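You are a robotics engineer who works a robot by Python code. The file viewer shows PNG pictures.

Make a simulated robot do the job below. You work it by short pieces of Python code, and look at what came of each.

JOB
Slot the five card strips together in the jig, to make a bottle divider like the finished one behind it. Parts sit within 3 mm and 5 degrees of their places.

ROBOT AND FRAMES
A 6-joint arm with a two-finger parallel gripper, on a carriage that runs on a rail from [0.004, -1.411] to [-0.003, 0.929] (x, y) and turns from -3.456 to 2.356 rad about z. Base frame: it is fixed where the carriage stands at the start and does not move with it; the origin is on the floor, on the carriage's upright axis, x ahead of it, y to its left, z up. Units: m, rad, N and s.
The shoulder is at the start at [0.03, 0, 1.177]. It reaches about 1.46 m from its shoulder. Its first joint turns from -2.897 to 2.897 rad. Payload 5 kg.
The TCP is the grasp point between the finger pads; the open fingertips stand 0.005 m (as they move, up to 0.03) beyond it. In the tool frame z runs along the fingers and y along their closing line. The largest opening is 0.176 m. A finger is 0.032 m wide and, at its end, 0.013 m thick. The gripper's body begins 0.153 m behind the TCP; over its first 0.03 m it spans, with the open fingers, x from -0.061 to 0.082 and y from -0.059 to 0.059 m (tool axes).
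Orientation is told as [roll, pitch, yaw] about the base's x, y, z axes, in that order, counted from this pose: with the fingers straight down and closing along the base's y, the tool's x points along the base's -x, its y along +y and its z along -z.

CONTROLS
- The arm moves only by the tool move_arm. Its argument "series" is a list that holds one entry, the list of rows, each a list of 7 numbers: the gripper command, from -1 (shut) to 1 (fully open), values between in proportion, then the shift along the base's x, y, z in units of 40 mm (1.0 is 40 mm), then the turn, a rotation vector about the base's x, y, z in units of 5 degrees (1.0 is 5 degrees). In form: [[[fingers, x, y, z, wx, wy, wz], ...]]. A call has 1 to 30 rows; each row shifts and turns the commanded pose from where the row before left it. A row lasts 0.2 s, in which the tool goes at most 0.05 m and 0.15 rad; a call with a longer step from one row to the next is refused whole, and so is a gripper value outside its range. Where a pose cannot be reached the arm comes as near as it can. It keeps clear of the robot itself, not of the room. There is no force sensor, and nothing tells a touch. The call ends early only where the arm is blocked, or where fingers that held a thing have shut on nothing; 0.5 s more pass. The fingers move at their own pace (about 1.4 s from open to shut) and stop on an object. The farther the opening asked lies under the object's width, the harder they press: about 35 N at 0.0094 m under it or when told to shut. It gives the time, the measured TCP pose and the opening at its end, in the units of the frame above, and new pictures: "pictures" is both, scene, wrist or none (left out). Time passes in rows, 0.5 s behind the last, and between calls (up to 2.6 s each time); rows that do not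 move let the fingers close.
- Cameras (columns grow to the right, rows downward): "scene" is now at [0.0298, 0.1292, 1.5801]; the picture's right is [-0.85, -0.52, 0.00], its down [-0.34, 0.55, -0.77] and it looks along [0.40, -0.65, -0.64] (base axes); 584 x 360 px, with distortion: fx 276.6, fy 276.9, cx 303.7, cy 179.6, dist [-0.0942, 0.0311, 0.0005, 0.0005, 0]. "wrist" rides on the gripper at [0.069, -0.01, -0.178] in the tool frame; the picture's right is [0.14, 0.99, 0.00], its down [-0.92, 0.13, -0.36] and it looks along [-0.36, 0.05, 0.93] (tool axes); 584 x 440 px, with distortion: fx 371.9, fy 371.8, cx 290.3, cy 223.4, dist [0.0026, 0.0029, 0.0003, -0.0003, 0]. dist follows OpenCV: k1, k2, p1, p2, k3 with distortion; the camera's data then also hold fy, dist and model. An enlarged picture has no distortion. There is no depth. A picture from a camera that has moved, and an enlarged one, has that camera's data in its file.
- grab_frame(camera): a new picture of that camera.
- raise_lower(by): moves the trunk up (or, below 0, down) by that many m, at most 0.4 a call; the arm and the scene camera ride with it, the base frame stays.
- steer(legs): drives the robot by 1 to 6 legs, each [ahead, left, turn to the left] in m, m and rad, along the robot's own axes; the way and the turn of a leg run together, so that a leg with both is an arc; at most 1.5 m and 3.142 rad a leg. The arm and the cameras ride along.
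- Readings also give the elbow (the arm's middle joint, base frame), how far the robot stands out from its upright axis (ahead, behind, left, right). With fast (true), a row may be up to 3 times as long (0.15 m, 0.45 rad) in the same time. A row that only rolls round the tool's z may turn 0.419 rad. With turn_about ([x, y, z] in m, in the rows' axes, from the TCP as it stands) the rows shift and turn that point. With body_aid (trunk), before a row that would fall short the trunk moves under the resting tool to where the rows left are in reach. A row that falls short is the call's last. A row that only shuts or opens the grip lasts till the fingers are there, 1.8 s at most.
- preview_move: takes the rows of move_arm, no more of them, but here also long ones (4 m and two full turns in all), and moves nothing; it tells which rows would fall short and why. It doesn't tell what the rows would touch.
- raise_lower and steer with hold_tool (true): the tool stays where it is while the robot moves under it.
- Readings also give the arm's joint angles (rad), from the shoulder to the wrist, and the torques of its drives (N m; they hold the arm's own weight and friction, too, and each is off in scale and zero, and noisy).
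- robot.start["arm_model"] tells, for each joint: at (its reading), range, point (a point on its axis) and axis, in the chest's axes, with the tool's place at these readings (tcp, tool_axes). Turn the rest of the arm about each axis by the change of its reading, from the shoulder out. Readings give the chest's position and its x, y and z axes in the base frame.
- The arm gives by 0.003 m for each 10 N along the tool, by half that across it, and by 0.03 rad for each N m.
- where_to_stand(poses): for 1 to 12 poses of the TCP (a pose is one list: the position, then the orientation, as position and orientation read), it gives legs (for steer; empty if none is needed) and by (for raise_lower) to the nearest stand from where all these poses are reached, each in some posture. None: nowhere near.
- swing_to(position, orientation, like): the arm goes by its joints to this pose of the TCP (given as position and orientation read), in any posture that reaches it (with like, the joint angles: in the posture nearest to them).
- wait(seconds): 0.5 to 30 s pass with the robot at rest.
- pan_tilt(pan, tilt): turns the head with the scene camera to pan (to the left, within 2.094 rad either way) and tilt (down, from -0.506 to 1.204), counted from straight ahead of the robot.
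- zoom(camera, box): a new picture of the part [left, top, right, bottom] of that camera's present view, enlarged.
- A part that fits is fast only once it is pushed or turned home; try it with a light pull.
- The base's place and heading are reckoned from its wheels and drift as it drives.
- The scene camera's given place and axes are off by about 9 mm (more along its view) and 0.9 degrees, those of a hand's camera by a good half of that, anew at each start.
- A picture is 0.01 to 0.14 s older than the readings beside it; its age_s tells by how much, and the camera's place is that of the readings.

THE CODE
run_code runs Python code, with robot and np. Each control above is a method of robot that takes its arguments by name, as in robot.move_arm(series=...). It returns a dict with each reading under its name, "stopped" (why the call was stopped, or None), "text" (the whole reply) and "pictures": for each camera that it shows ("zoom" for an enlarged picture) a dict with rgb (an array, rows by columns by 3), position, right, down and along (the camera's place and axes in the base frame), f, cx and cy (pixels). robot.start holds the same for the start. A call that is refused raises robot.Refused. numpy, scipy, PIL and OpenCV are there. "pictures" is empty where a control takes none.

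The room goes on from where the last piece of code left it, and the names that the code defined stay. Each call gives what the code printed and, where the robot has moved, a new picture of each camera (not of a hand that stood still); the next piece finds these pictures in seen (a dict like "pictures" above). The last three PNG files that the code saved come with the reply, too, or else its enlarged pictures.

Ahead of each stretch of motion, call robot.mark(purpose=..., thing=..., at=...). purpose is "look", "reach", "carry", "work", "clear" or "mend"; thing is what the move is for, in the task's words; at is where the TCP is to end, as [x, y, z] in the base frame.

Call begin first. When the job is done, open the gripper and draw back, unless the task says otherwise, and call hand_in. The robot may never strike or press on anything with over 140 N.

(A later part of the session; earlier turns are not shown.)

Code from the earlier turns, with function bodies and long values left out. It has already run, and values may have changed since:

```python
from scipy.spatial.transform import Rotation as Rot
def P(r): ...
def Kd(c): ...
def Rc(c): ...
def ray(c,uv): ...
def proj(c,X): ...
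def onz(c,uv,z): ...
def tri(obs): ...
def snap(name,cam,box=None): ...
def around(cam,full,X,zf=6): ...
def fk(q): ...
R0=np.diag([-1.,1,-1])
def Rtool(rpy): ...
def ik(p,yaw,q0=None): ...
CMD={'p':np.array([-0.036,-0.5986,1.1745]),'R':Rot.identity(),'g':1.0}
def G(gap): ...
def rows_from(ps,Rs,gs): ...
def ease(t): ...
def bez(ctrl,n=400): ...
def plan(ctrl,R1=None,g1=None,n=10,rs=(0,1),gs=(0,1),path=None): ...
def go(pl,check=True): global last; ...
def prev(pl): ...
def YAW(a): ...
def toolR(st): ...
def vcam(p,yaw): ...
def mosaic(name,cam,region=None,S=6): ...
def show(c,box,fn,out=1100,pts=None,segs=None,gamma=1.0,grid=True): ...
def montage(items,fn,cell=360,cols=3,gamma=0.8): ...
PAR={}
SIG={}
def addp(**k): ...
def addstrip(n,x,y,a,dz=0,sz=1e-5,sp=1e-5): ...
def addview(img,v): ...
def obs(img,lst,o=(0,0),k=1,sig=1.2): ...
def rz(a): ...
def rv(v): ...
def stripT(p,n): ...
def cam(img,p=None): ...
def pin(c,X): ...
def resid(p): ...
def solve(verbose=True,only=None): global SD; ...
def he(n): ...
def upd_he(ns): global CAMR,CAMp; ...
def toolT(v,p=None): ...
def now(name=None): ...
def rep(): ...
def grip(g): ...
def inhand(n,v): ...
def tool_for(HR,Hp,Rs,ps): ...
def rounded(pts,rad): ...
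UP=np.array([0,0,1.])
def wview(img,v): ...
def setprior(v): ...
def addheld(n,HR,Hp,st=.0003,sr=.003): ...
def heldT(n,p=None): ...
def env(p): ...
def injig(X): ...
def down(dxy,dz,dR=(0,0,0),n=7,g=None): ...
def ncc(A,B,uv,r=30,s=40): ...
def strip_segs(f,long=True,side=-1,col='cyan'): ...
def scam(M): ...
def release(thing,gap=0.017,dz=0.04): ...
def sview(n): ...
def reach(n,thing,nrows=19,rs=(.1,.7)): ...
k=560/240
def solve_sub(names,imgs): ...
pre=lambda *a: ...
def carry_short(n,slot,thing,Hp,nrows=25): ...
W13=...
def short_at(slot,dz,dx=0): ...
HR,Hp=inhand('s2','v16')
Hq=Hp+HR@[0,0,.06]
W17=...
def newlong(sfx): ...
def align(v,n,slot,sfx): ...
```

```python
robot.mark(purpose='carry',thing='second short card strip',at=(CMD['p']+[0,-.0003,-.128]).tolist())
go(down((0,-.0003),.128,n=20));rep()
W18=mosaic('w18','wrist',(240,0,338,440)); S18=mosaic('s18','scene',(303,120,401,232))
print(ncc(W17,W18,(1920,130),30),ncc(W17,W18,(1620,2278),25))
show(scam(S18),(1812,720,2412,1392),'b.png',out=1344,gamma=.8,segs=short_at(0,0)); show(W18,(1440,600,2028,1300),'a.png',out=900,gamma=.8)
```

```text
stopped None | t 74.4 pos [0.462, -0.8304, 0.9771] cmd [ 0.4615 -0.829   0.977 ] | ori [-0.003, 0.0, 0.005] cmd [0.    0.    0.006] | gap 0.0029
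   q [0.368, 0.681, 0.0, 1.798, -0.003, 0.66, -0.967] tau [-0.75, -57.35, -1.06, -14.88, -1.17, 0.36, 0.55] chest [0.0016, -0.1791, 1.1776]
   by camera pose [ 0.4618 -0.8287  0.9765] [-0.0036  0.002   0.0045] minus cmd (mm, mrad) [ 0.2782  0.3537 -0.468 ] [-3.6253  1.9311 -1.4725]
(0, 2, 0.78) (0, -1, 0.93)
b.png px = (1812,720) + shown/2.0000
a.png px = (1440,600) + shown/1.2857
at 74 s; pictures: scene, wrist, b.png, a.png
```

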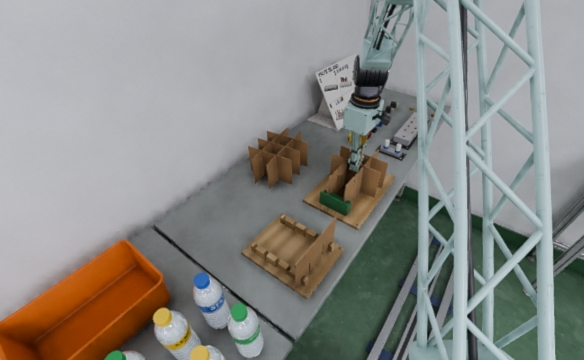

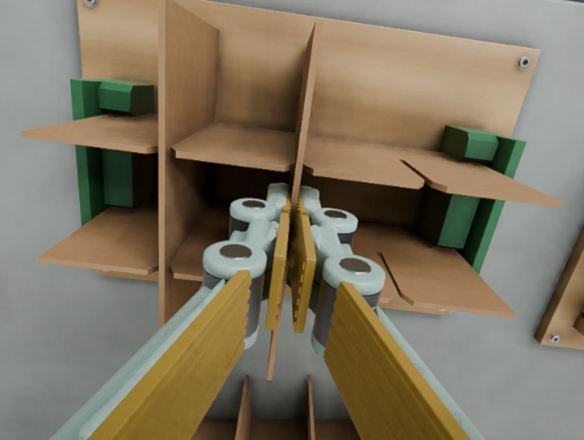

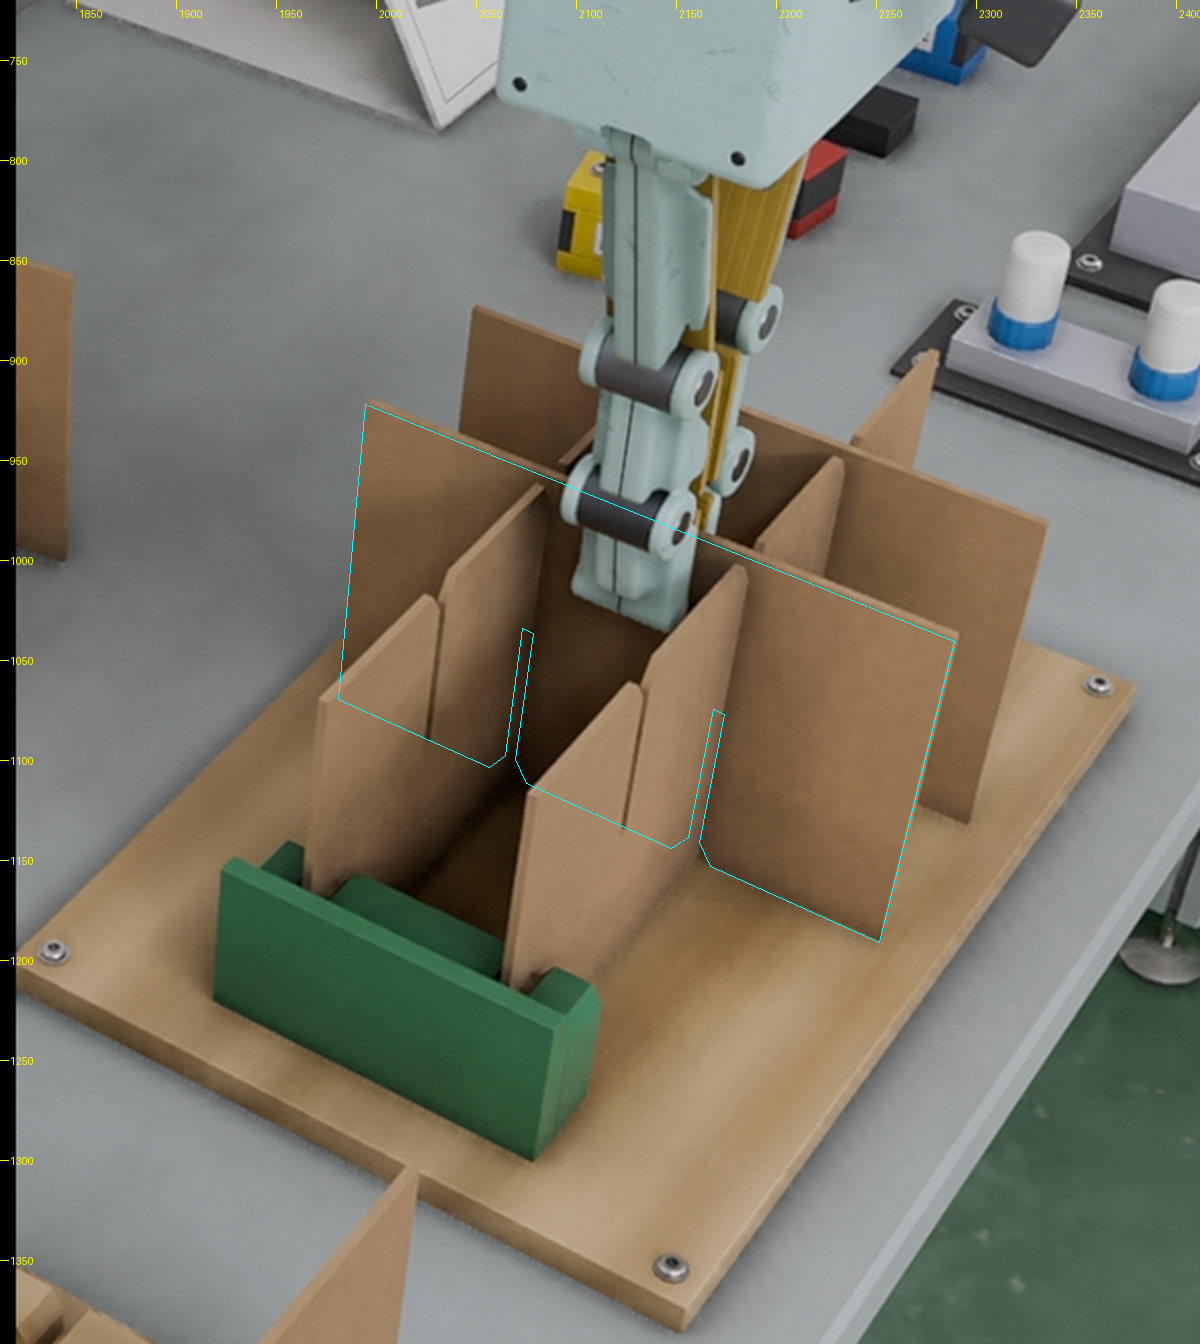

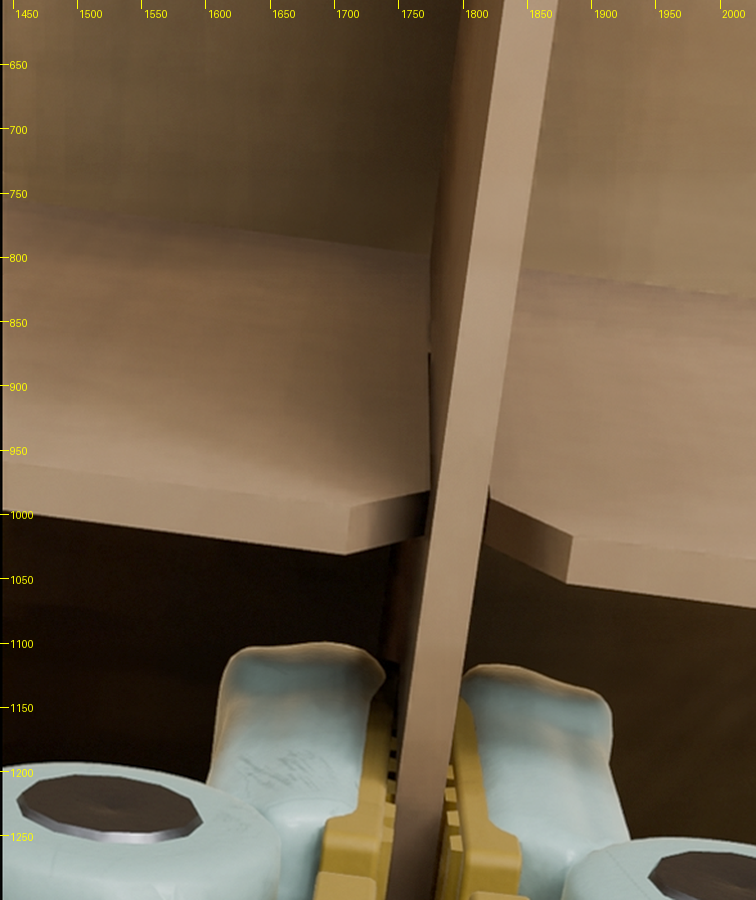

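```python
release('second short card strip',dz=0.043)
RY90=YAW(np.pi/2+0.006)
if reach('s1','third short card strip',nrows=20,rs=(.04,.86)):
    W19=mosaic('w19','wrist',(240,0,338,440)); S19=mosaic('s19','scene',(303,135,401,232))
    print(ncc(W17,W19,(1920,130),30),ncc(W17,W19,(1620,2278),25))
    montage([(W19,(1930,120),120,'-end'),(W19,(1750,1300),250,'mid'),(W19,(1620,2230),120,'+end')],'a.png',cell=560,cols=2)
    show(scam(S19),(1812,800,2412,1392),'b.png',out=1200,gamma=.8,segs=short_at(0,0))
```

```text
stopped None | t 76.3 pos [0.4627, -0.8309, 1.0208] cmd [ 0.4615 -0.829   1.02  ] | ori [-0.003, 0.0, 0.003] cmd [0.    0.    0.006] | gap 0.0169
   q [0.37, 0.635, 0.0, 1.778, -0.003, 0.724, -0.969] tau [-0.29, -58.48, -1.17, -16.45, -0.28, 0.1, -0.06] chest [0.0016, -0.1793, 1.1776]
[ 0.3879 -0.4694  0.978 ]
max step 0.03302798576108603 0.14319149442429105
every row is in reach
stopped None | t 80.5 pos [0.389, -0.4695, 0.9754] cmd [ 0.3879 -0.4694  0.978 ] | ori [0.0, 0.0, 1.577] cmd [0.     0.     1.5768] | gap 0.0169
   q [0.047, 0.408, 0.0, 2.494, 0.002, 0.241, -2.222] tau [0.11, -38.35, -1.48, -6.56, -0.32, 0.09, -0.03] chest [0.0017, -0.1793, 1.1776]
   by camera pose [ 0.3892 -0.4696  0.9772] [ 0.0007 -0.0001  1.5757] minus cmd (mm, mrad) [ 1.2456 -0.2505 -0.8135] [ 0.0792  0.7131 -1.063 ]
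(21, -10, 0.94) (9, 1, 0.87)
b.png px = (1812,800) + shown/2.0000
at 81 s; pictures: scene, wrist, a.png, b.png
```

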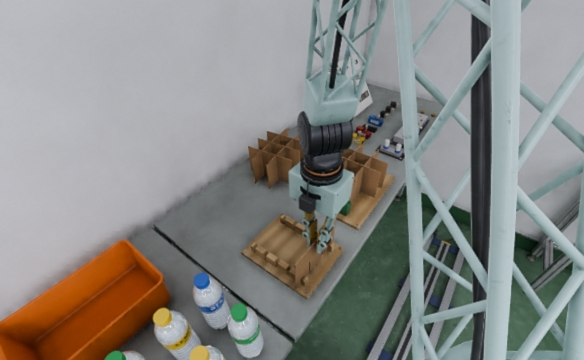

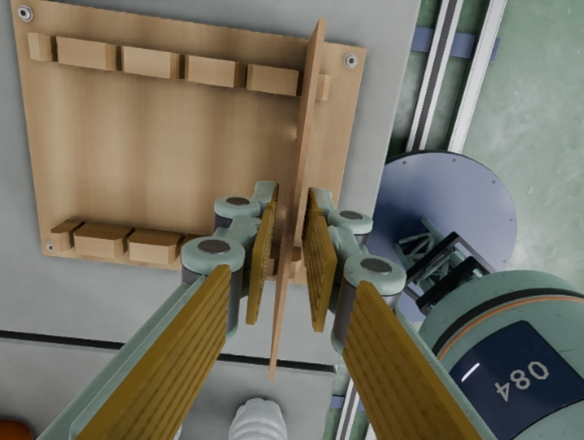

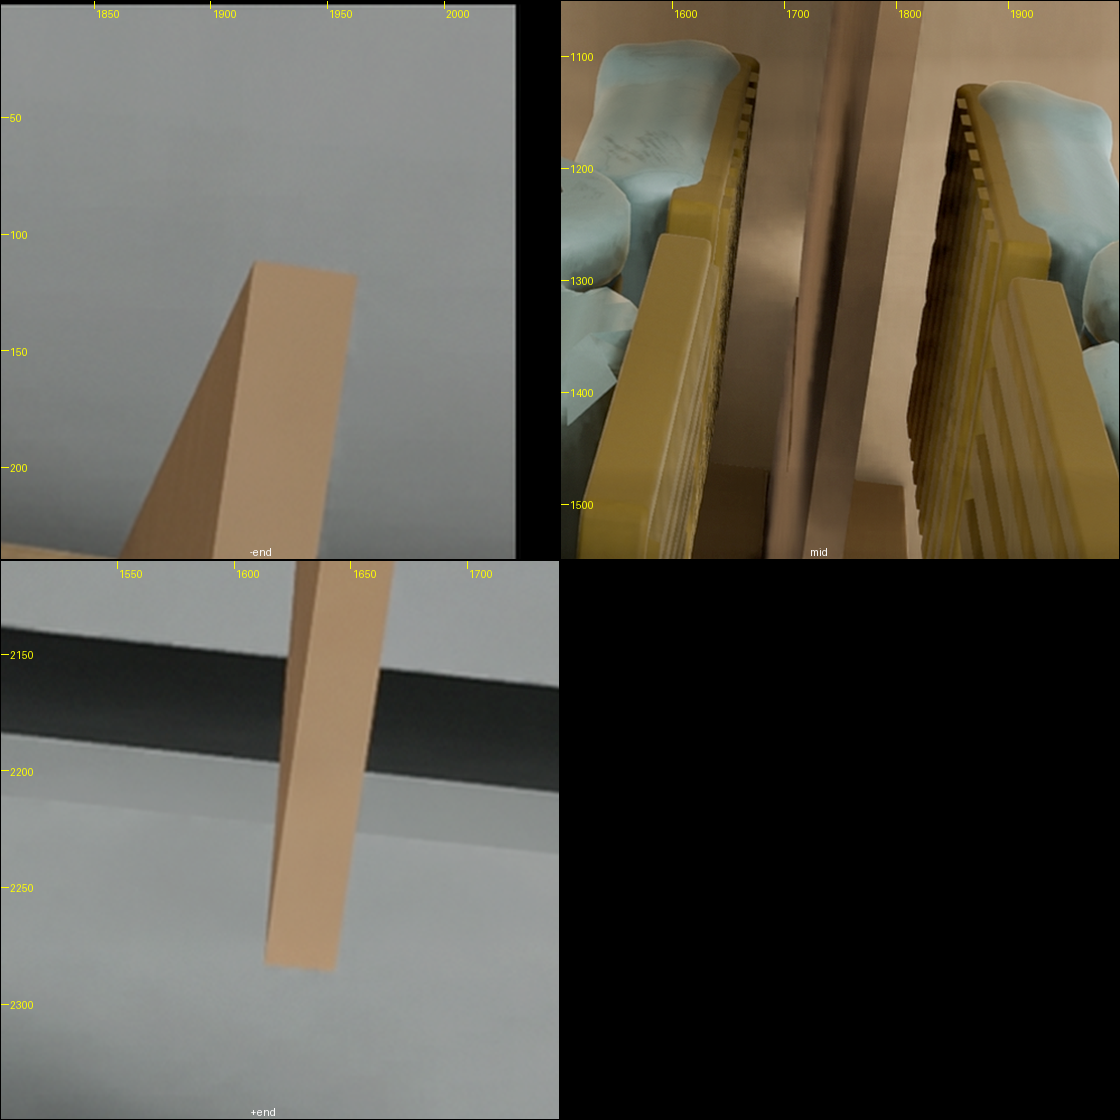

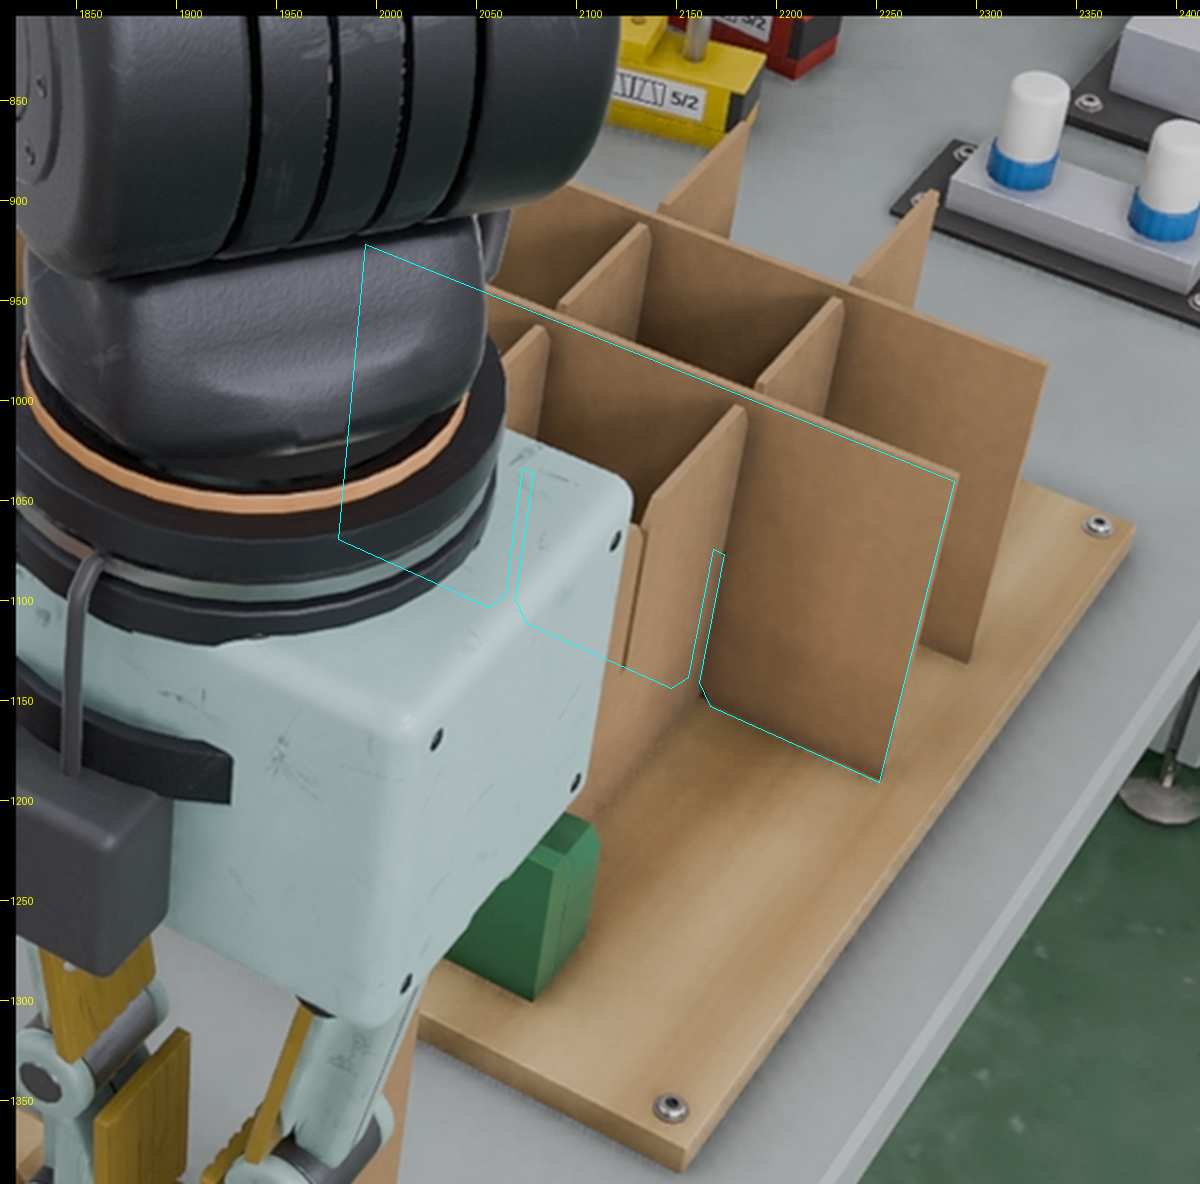

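```python
wview('W19','v19')
obs('W19',[("S('s1',t,-LS,H)",254.5,260.5),("S('s1',-t,-LS,H)",358.5,275)],(1810,0),k,1.2)
obs('W19',[("S('s1',t,LS,H)",264.5,964-560),("S('s1',-t,LS,H)",335,971-560)],(1500,2110),k,1.2)
obs('W19',[("K(kx,-ky,hs)",24,13),("K(-kx,-ky,hs)",351.7,61)],(0,0),1/6,5)
solve_sub(pre('v19_'),['W19'])
HR,Hp=inhand('s1','v19');print(HR,Hp)
grip(-1.0)
Hq=Hp+HR@[0,0,.06];Hq[2]=Hp[2]
if carry_short('s1',1,'third short card strip',Hq+[.0003,0,0],nrows=25):
    W20=mosaic('w20','wrist',(50,0,440,400)); S20=mosaic('s20','scene',(303,110,401,232))
    show(W20,(300,0,2700,2400),'a.png',out=1200,gamma=.8); show(S20,(1812,680,2412,1392),'b.png',out=1424,gamma=.8)
```

```text
rms 0.53 []
v19_t0 -0.43±0.16, v19_r0 0.03±0.86, v19_t1 -0.21±0.18, v19_r1 -0.00±0.86, v19_t2 -0.88±0.15, v19_r2 0.25±0.46
[[ 0.0024 -1.     -0.0001]
 [-1.     -0.0024  0.0034]
 [-0.0034  0.0001 -1.    ]] [-0.0004  0.0007  0.1165]
stopped None | t 81.3 pos [0.3889, -0.4695, 0.9757] cmd [ 0.3879 -0.4694  0.978 ] | ori [0.0, 0.0, 1.577] cmd [0.     0.     1.5768] | gap 0.0027
   q [0.047, 0.407, 0.0, 2.494, 0.002, 0.239, -2.222] tau [-0.06, -37.89, -1.1, -7.24, -0.39, 0.13, -0.14] chest [0.0016, -0.1793, 1.1776]
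target [ 0.4623 -0.7628  0.9766]
max step 0.02686165437821339 0.14804156936650542
every row is in reach
stopped None | t 86.8 pos [0.4625, -0.7622, 1.1024] cmd [ 0.4623 -0.7628  1.1036] | ori [-0.001, 0.0, 0.008] cmd [0.    0.    0.006] | gap 0.0027
   q [0.316, 0.489, 0.0, 1.848, -0.002, 0.805, -0.916] tau [-0.19, -52.44, -0.48, -17.24, -0.41, 0.03, 0.0] chest [0.0016, -0.1793, 1.1776]
   by camera pose [ 0.4611 -0.7622  1.1029] [-0.0015  0.0018  0.0052] minus cmd (mm, mrad) [-1.2165  0.5949 -0.623 ] [-1.5136  1.7504 -0.7618]
a.png px = (300,0) + shown/0.5000
b.png px = (1812,680) + shown/2.0000
at 87 s; pictures: scene, wrist, a.png, b.png
```

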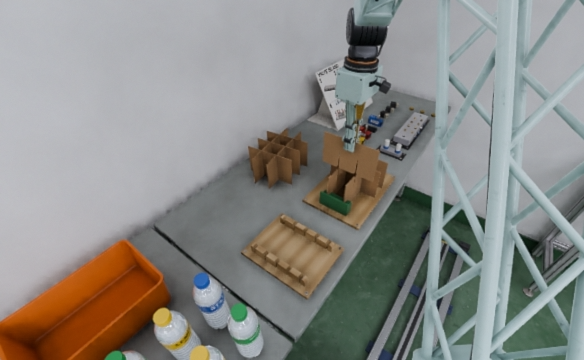

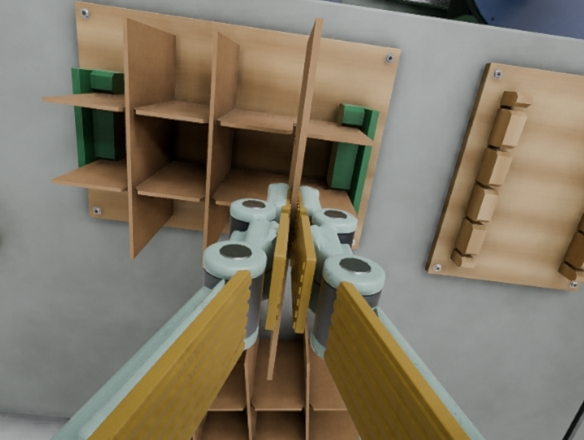

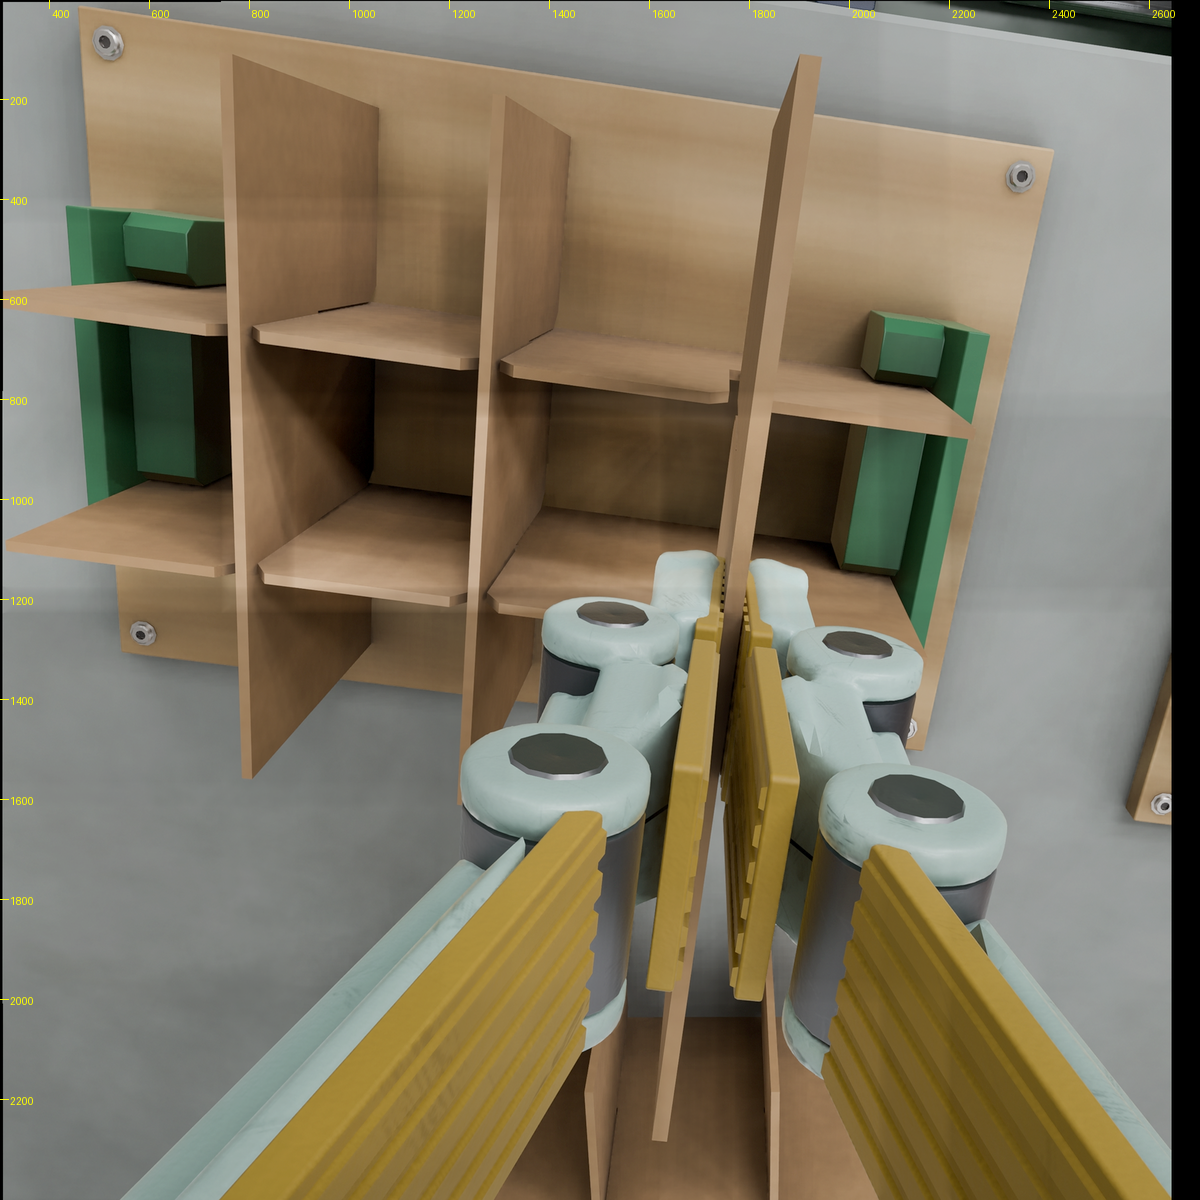

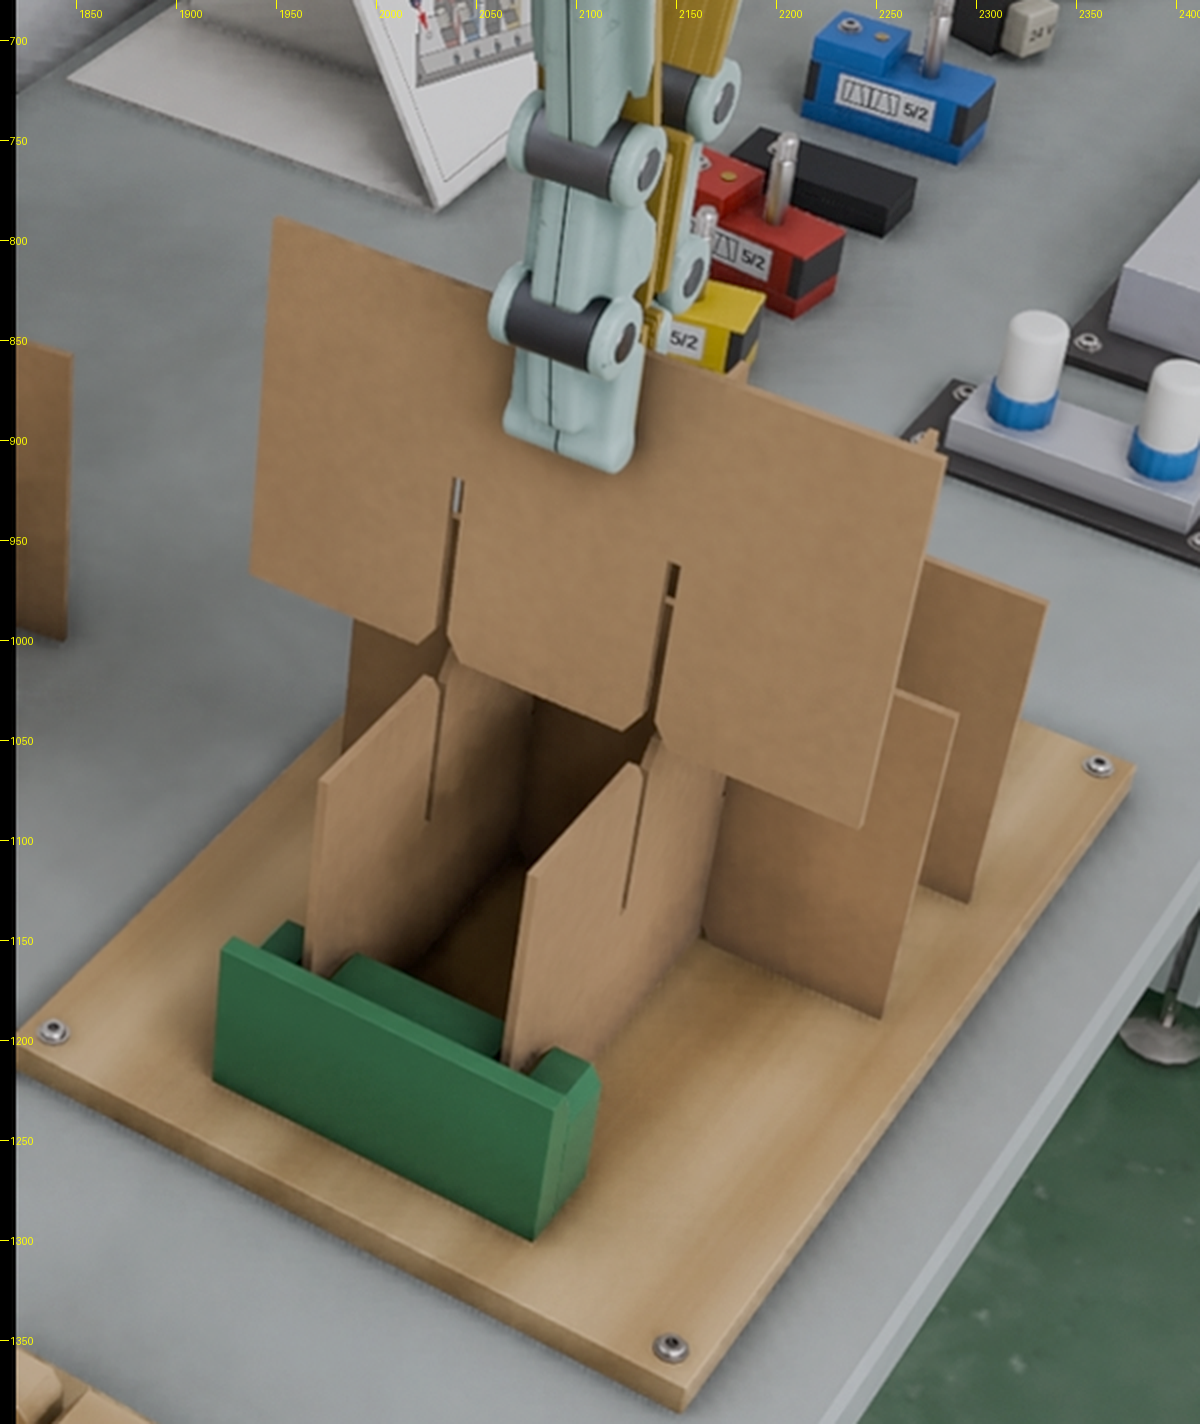

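```python
wview('W20','v20');sview('S20');addheld('s1',HR,Hp,st=.0005,sr=.004);newlong('m')
obs('W20',[('J(-sx,-sy,hs)',104.5,41),('J(-sx,sy,hs)',1022,176),('J(sx,-sy,hs)',141,633.5),('K(kx,-ky,hs)',1165,806),('J(-xo,-yo,hw)',65.5,205.5),('J(-xo,yo,hw)',990,335),('J(-xo,yi,0)',871,310.5),
 ("S('L1m',t,LL,H)",968.5,438),("S('L1m',t,-d-mw,H)",206.5,335),("S('L1m',t,-mw,H)",459.5,370),("S('L1m',t,d-mw,H)",710,403.5),("S('L1m',t,-d+mw,H)",258.5,342),("S('L1m',t,mw,H)",511.5,376.5),
 ("S('L2m',t,-LL,H)",7,550),("S('L2m',t,-d-mw,H)",214,576),("S('L2m',t,-mw,H)",449,606.5),("S('L2m',t,-d+mw,H)",263.5,582.5),("S('L2m',t,mw,H)",496,612.5),
 ("Hd('v20','s1',t,-LS,H)",800,54),("Hd('v20','s1',-t,-LS,H)",822,57),("Hd('v20','s1',t,-LS,0)",772.5,129),("Hd('v20','s1',t,LS,H)",651.5,1139.5),("Hd('v20','s1',-t,LS,H)",667,1141.5)],(300,0),.5,2)
obs('S20',[("Hd('v20','s1',t,LS,H)",276.5,215),("Hd('v20','s1',t,-LS,H)",948,458),("Hd('v20','s1',-t,LS,0)",248.5,572.5),("Hd('v20','s1',-t,-LS,0)",859.5,828.5),("Hd('v20','s1',-t,d/2+mw,0)",417,644.5),("Hd('v20','s1',-t,-d/2+mw,0)",622.5,730.5),
 ("S('L1m',t,LL,H)",527,870.5),("S('L1m',t,d+mw,H)",629.5,761),("S('L2m',t,LL,H)",317.5,779),("S('L2m',t,d+mw,H)",425,673.5)],(1812,680),2,1.0)
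solve_sub(pre('v20_','L1m','L2m','s1_h'),['W20','S20'])
align('v20','s1',1,'m')
```

```text
rms 0.75 [(('W20', "S('L1m',t,LL,H)"), [3.8, 1.2])]
v20_t0 0.79±0.26, v20_r0 -0.74±0.64, v20_t1 -0.11±0.29, v20_r1 -1.26±0.68, v20_t2 0.01±0.19, v20_r2 1.52±0.57, s1_ht0 -0.42±0.08, s1_hr0 -3.84±1.74, s1_ht1 0.12±0.08, s1_hr1 0.96±1.43, s1_ht2 11.74±0.17, s1_hr2 0.29±0.84, L1m_x 429.70±0.50, L1m_y -829.98±0.16, L1m_a 3.21±1.53, L1m_l 3.91±4.32, L2m_x 495.66±0.50, L2m_y -829.64±0.18, L2m_a 2.16±2.02, L2m_l 3.31±4.42
L1m mouth [-32.5525  65.0291 119.7496] foot [-33.0212  65.0289   0.    ] | held bottom [-33.0962  66.7727 126.3015] top [-32.9206  66.5823 246.0518]
L2m mouth [ 33.4035  65.1954 119.7499] foot [33.0067 65.1957  0.    ] | held bottom [ 32.8838  67.0202 126.2052] top [ 33.0594  66.8299 245.9554]
shift needed [ 0.5366 -1.7827 -6.5036]
tool [ 0.4621 -0.7623  1.103 ] [-0.0022  0.0005  0.0068]
at 87 s; pictures: none, as the robot has not moved
```

```python
robot.mark(purpose='carry',thing='third short card strip',at=(CMD['p']+[.0002,-.0012,-.1275]).tolist())
go(down((.0002,-.0012),.1275,(0,0,-.002),n=20));rep()
W21=mosaic('w21','wrist',(240,0,338,440)); S21=mosaic('s21','scene',(303,120,401,232))
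print(ncc(W20,W21,(1920,115),30),ncc(W20,W21,(1620,2278),25))
show(scam(S21),(1812,720,2412,1392),'b.png',out=1344,gamma=.8,segs=short_at(1,0)); show(W21,(1440,600,2028,1300),'a.png',out=900,gamma=.8)
```

```text
stopped None | t 91.1 pos [0.4623, -0.7627, 0.9759] cmd [ 0.4625 -0.764   0.9761] | ori [0.001, -0.002, 0.008] cmd [0.    0.    0.004] | gap 0.0027
   q [0.316, 0.628, 0.0, 1.927, 0.0, 0.586, -0.92] tau [-0.54, -54.27, -1.28, -12.93, -0.59, 0.32, -0.02] chest [0.0016, -0.1792, 1.1776]
   by camera pose [ 0.4615 -0.764   0.9764] [-0.0023  0.001   0.0056] minus cmd (mm, mrad) [-1.0806 -0.0279  0.323 ] [-2.3478  0.9696  1.6138]
(0, 0, 0.85) (0, 0, 0.95)
b.png px = (1812,720) + shown/2.0000
a.png px = (1440,600) + shown/1.2857
at 91 s; pictures: scene, wrist, b.png, a.png
```

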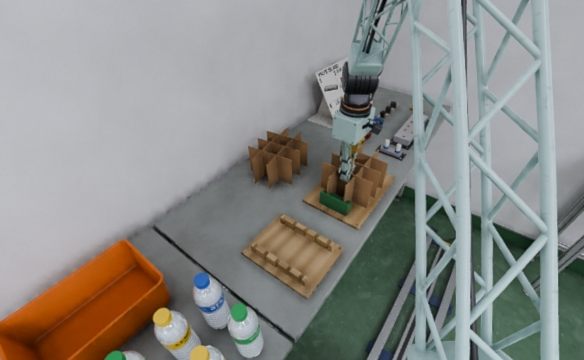

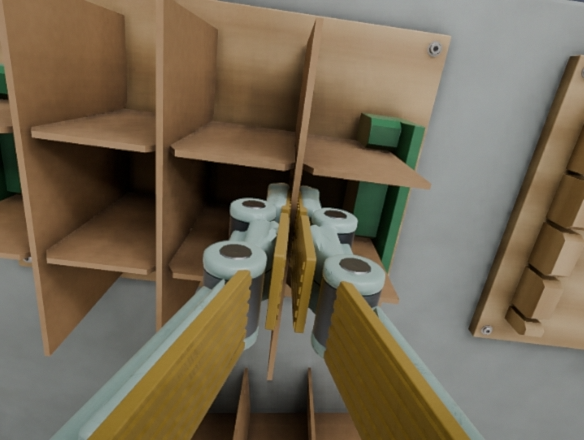

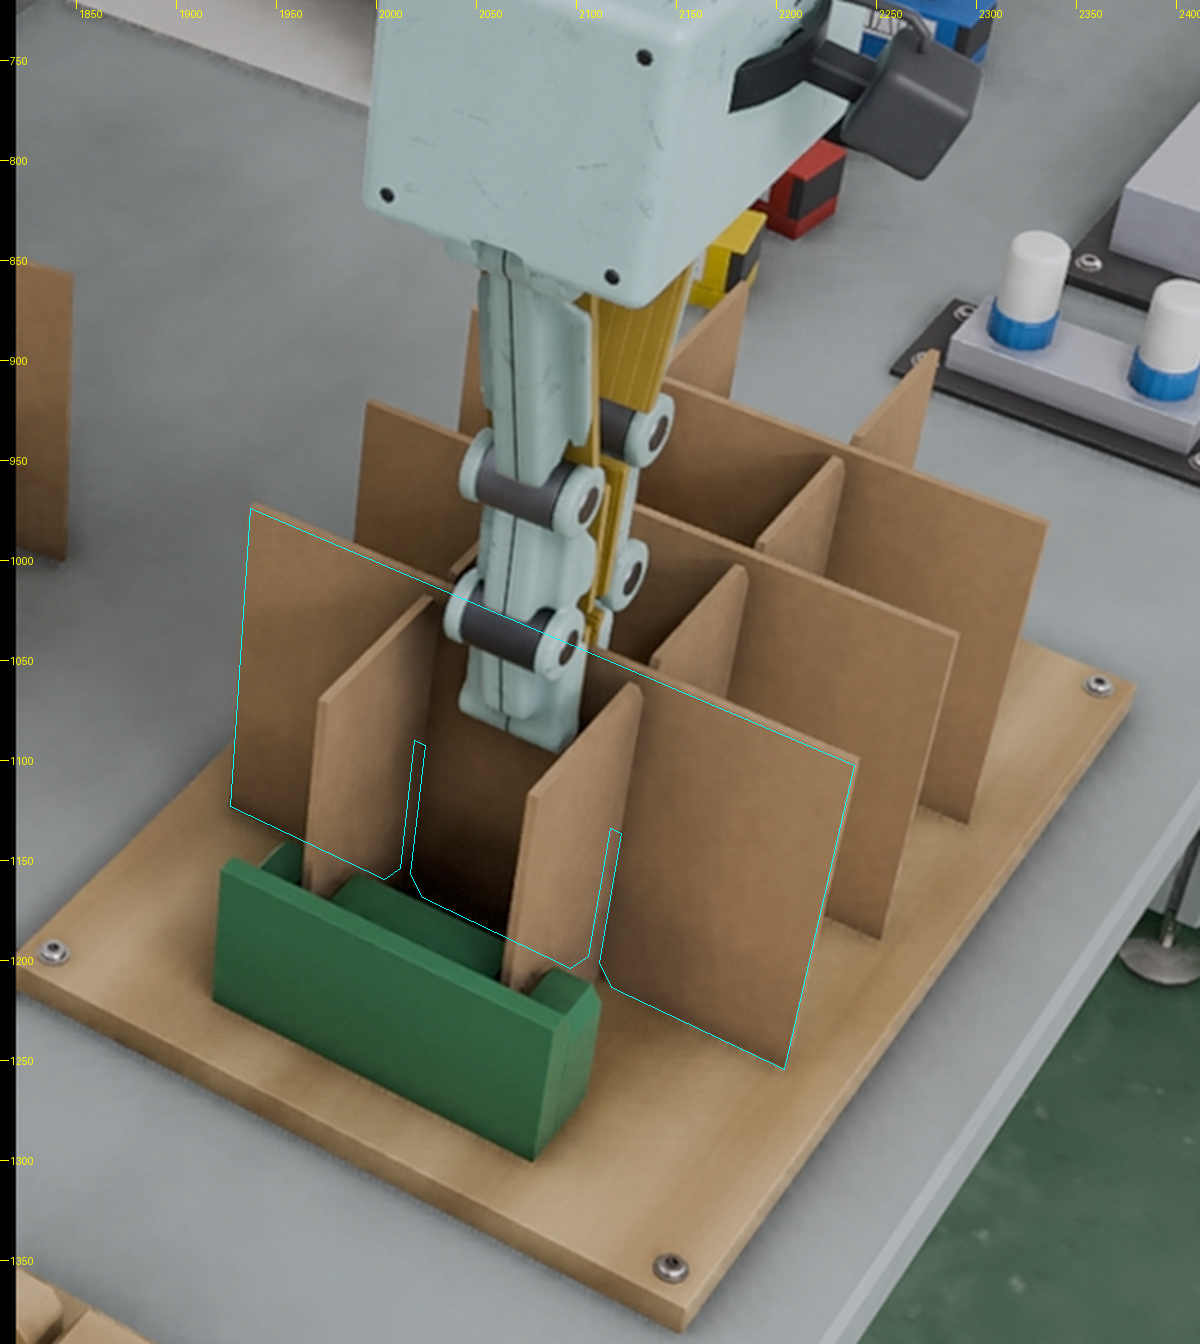

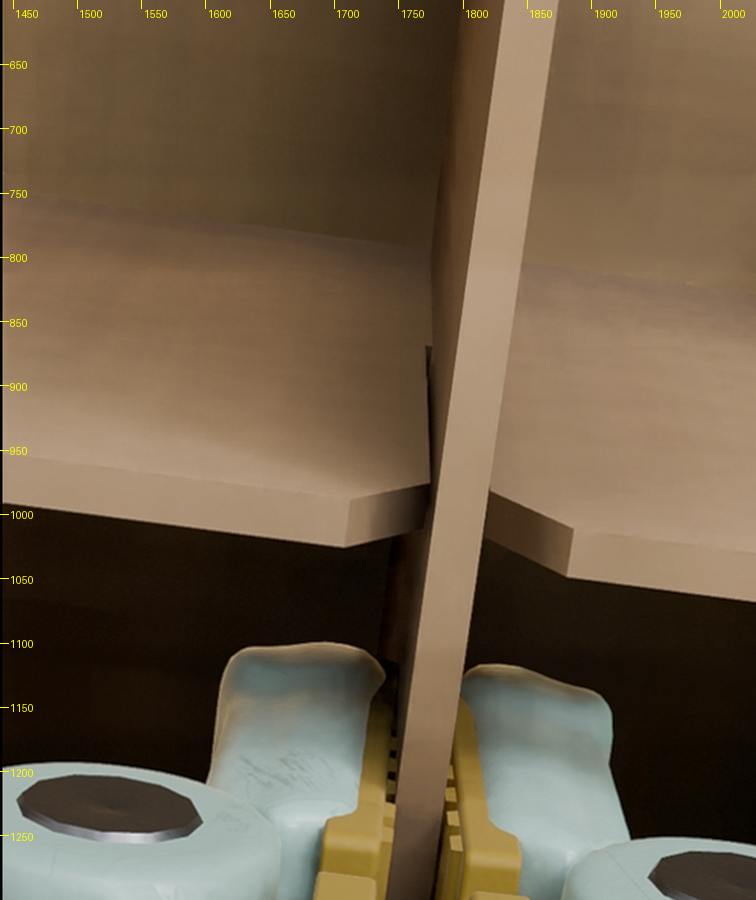

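```python
pE=np.array([0.36,-0.80,1.17])
ps,Rs,gg=plan(None,None,None,n=11,path=rounded([CMD['p'],CMD['p']+.11*UP,pE],[(.055,.07)]))
gg=[G(0.017)+(1-G(0.017))*float(np.clip((p[2]-1.03)/.12,0,1)) for p in ps]
pl=([CMD['p'],*ps],[CMD['R'],*Rs],[G(0.017),*gg])
r=prev(pl)
if r['text'].startswith('every'):
    robot.mark(purpose='clear',thing='third short card strip',at=pE.tolist())
    go(pl);rep()
    W22=mosaic('w22','wrist',(90,70,470,380)); S22=mosaic('s22','scene',(242,120,401,232))
    show(W22,(540,420,2820,2280),'a.png',out=1520,gamma=.8); show(S22,(1812,800,2412,1392),'b.png',out=1200,gamma=.8); show(S22,(1452,720,2412,1392),'c.png',out=1200,gamma=.8)
```

```text
max step 0.032410491718132255 0.0
every row is in reach
stopped None | t 94.1 pos [0.3587, -0.8, 1.1696] cmd [ 0.36 -0.8   1.17] | ori [0.001, -0.003, 0.006] cmd [0.    0.    0.004] | gap 0.1761
   q [0.469, 0.398, 0.0, 1.84, 0.002, 0.904, -1.073] tau [-1.09, -46.86, -1.16, -18.09, -0.37, 0.16, -0.13] chest [0.0015, -0.1793, 1.1776]
   by camera pose [ 0.3592 -0.8001  1.1698] [ 0.002  -0.0006  0.006 ] minus cmd (mm, mrad) [-0.7645 -0.0913 -0.168 ] [ 1.9909 -0.5662  2.0125]
a.png px = (540,420) + shown/0.6667
b.png px = (1812,800) + shown/2.0000
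c.png px = (1452,720) + shown/1.2500
at 94 s; pictures: scene, wrist, a.png, b.png, c.png
```

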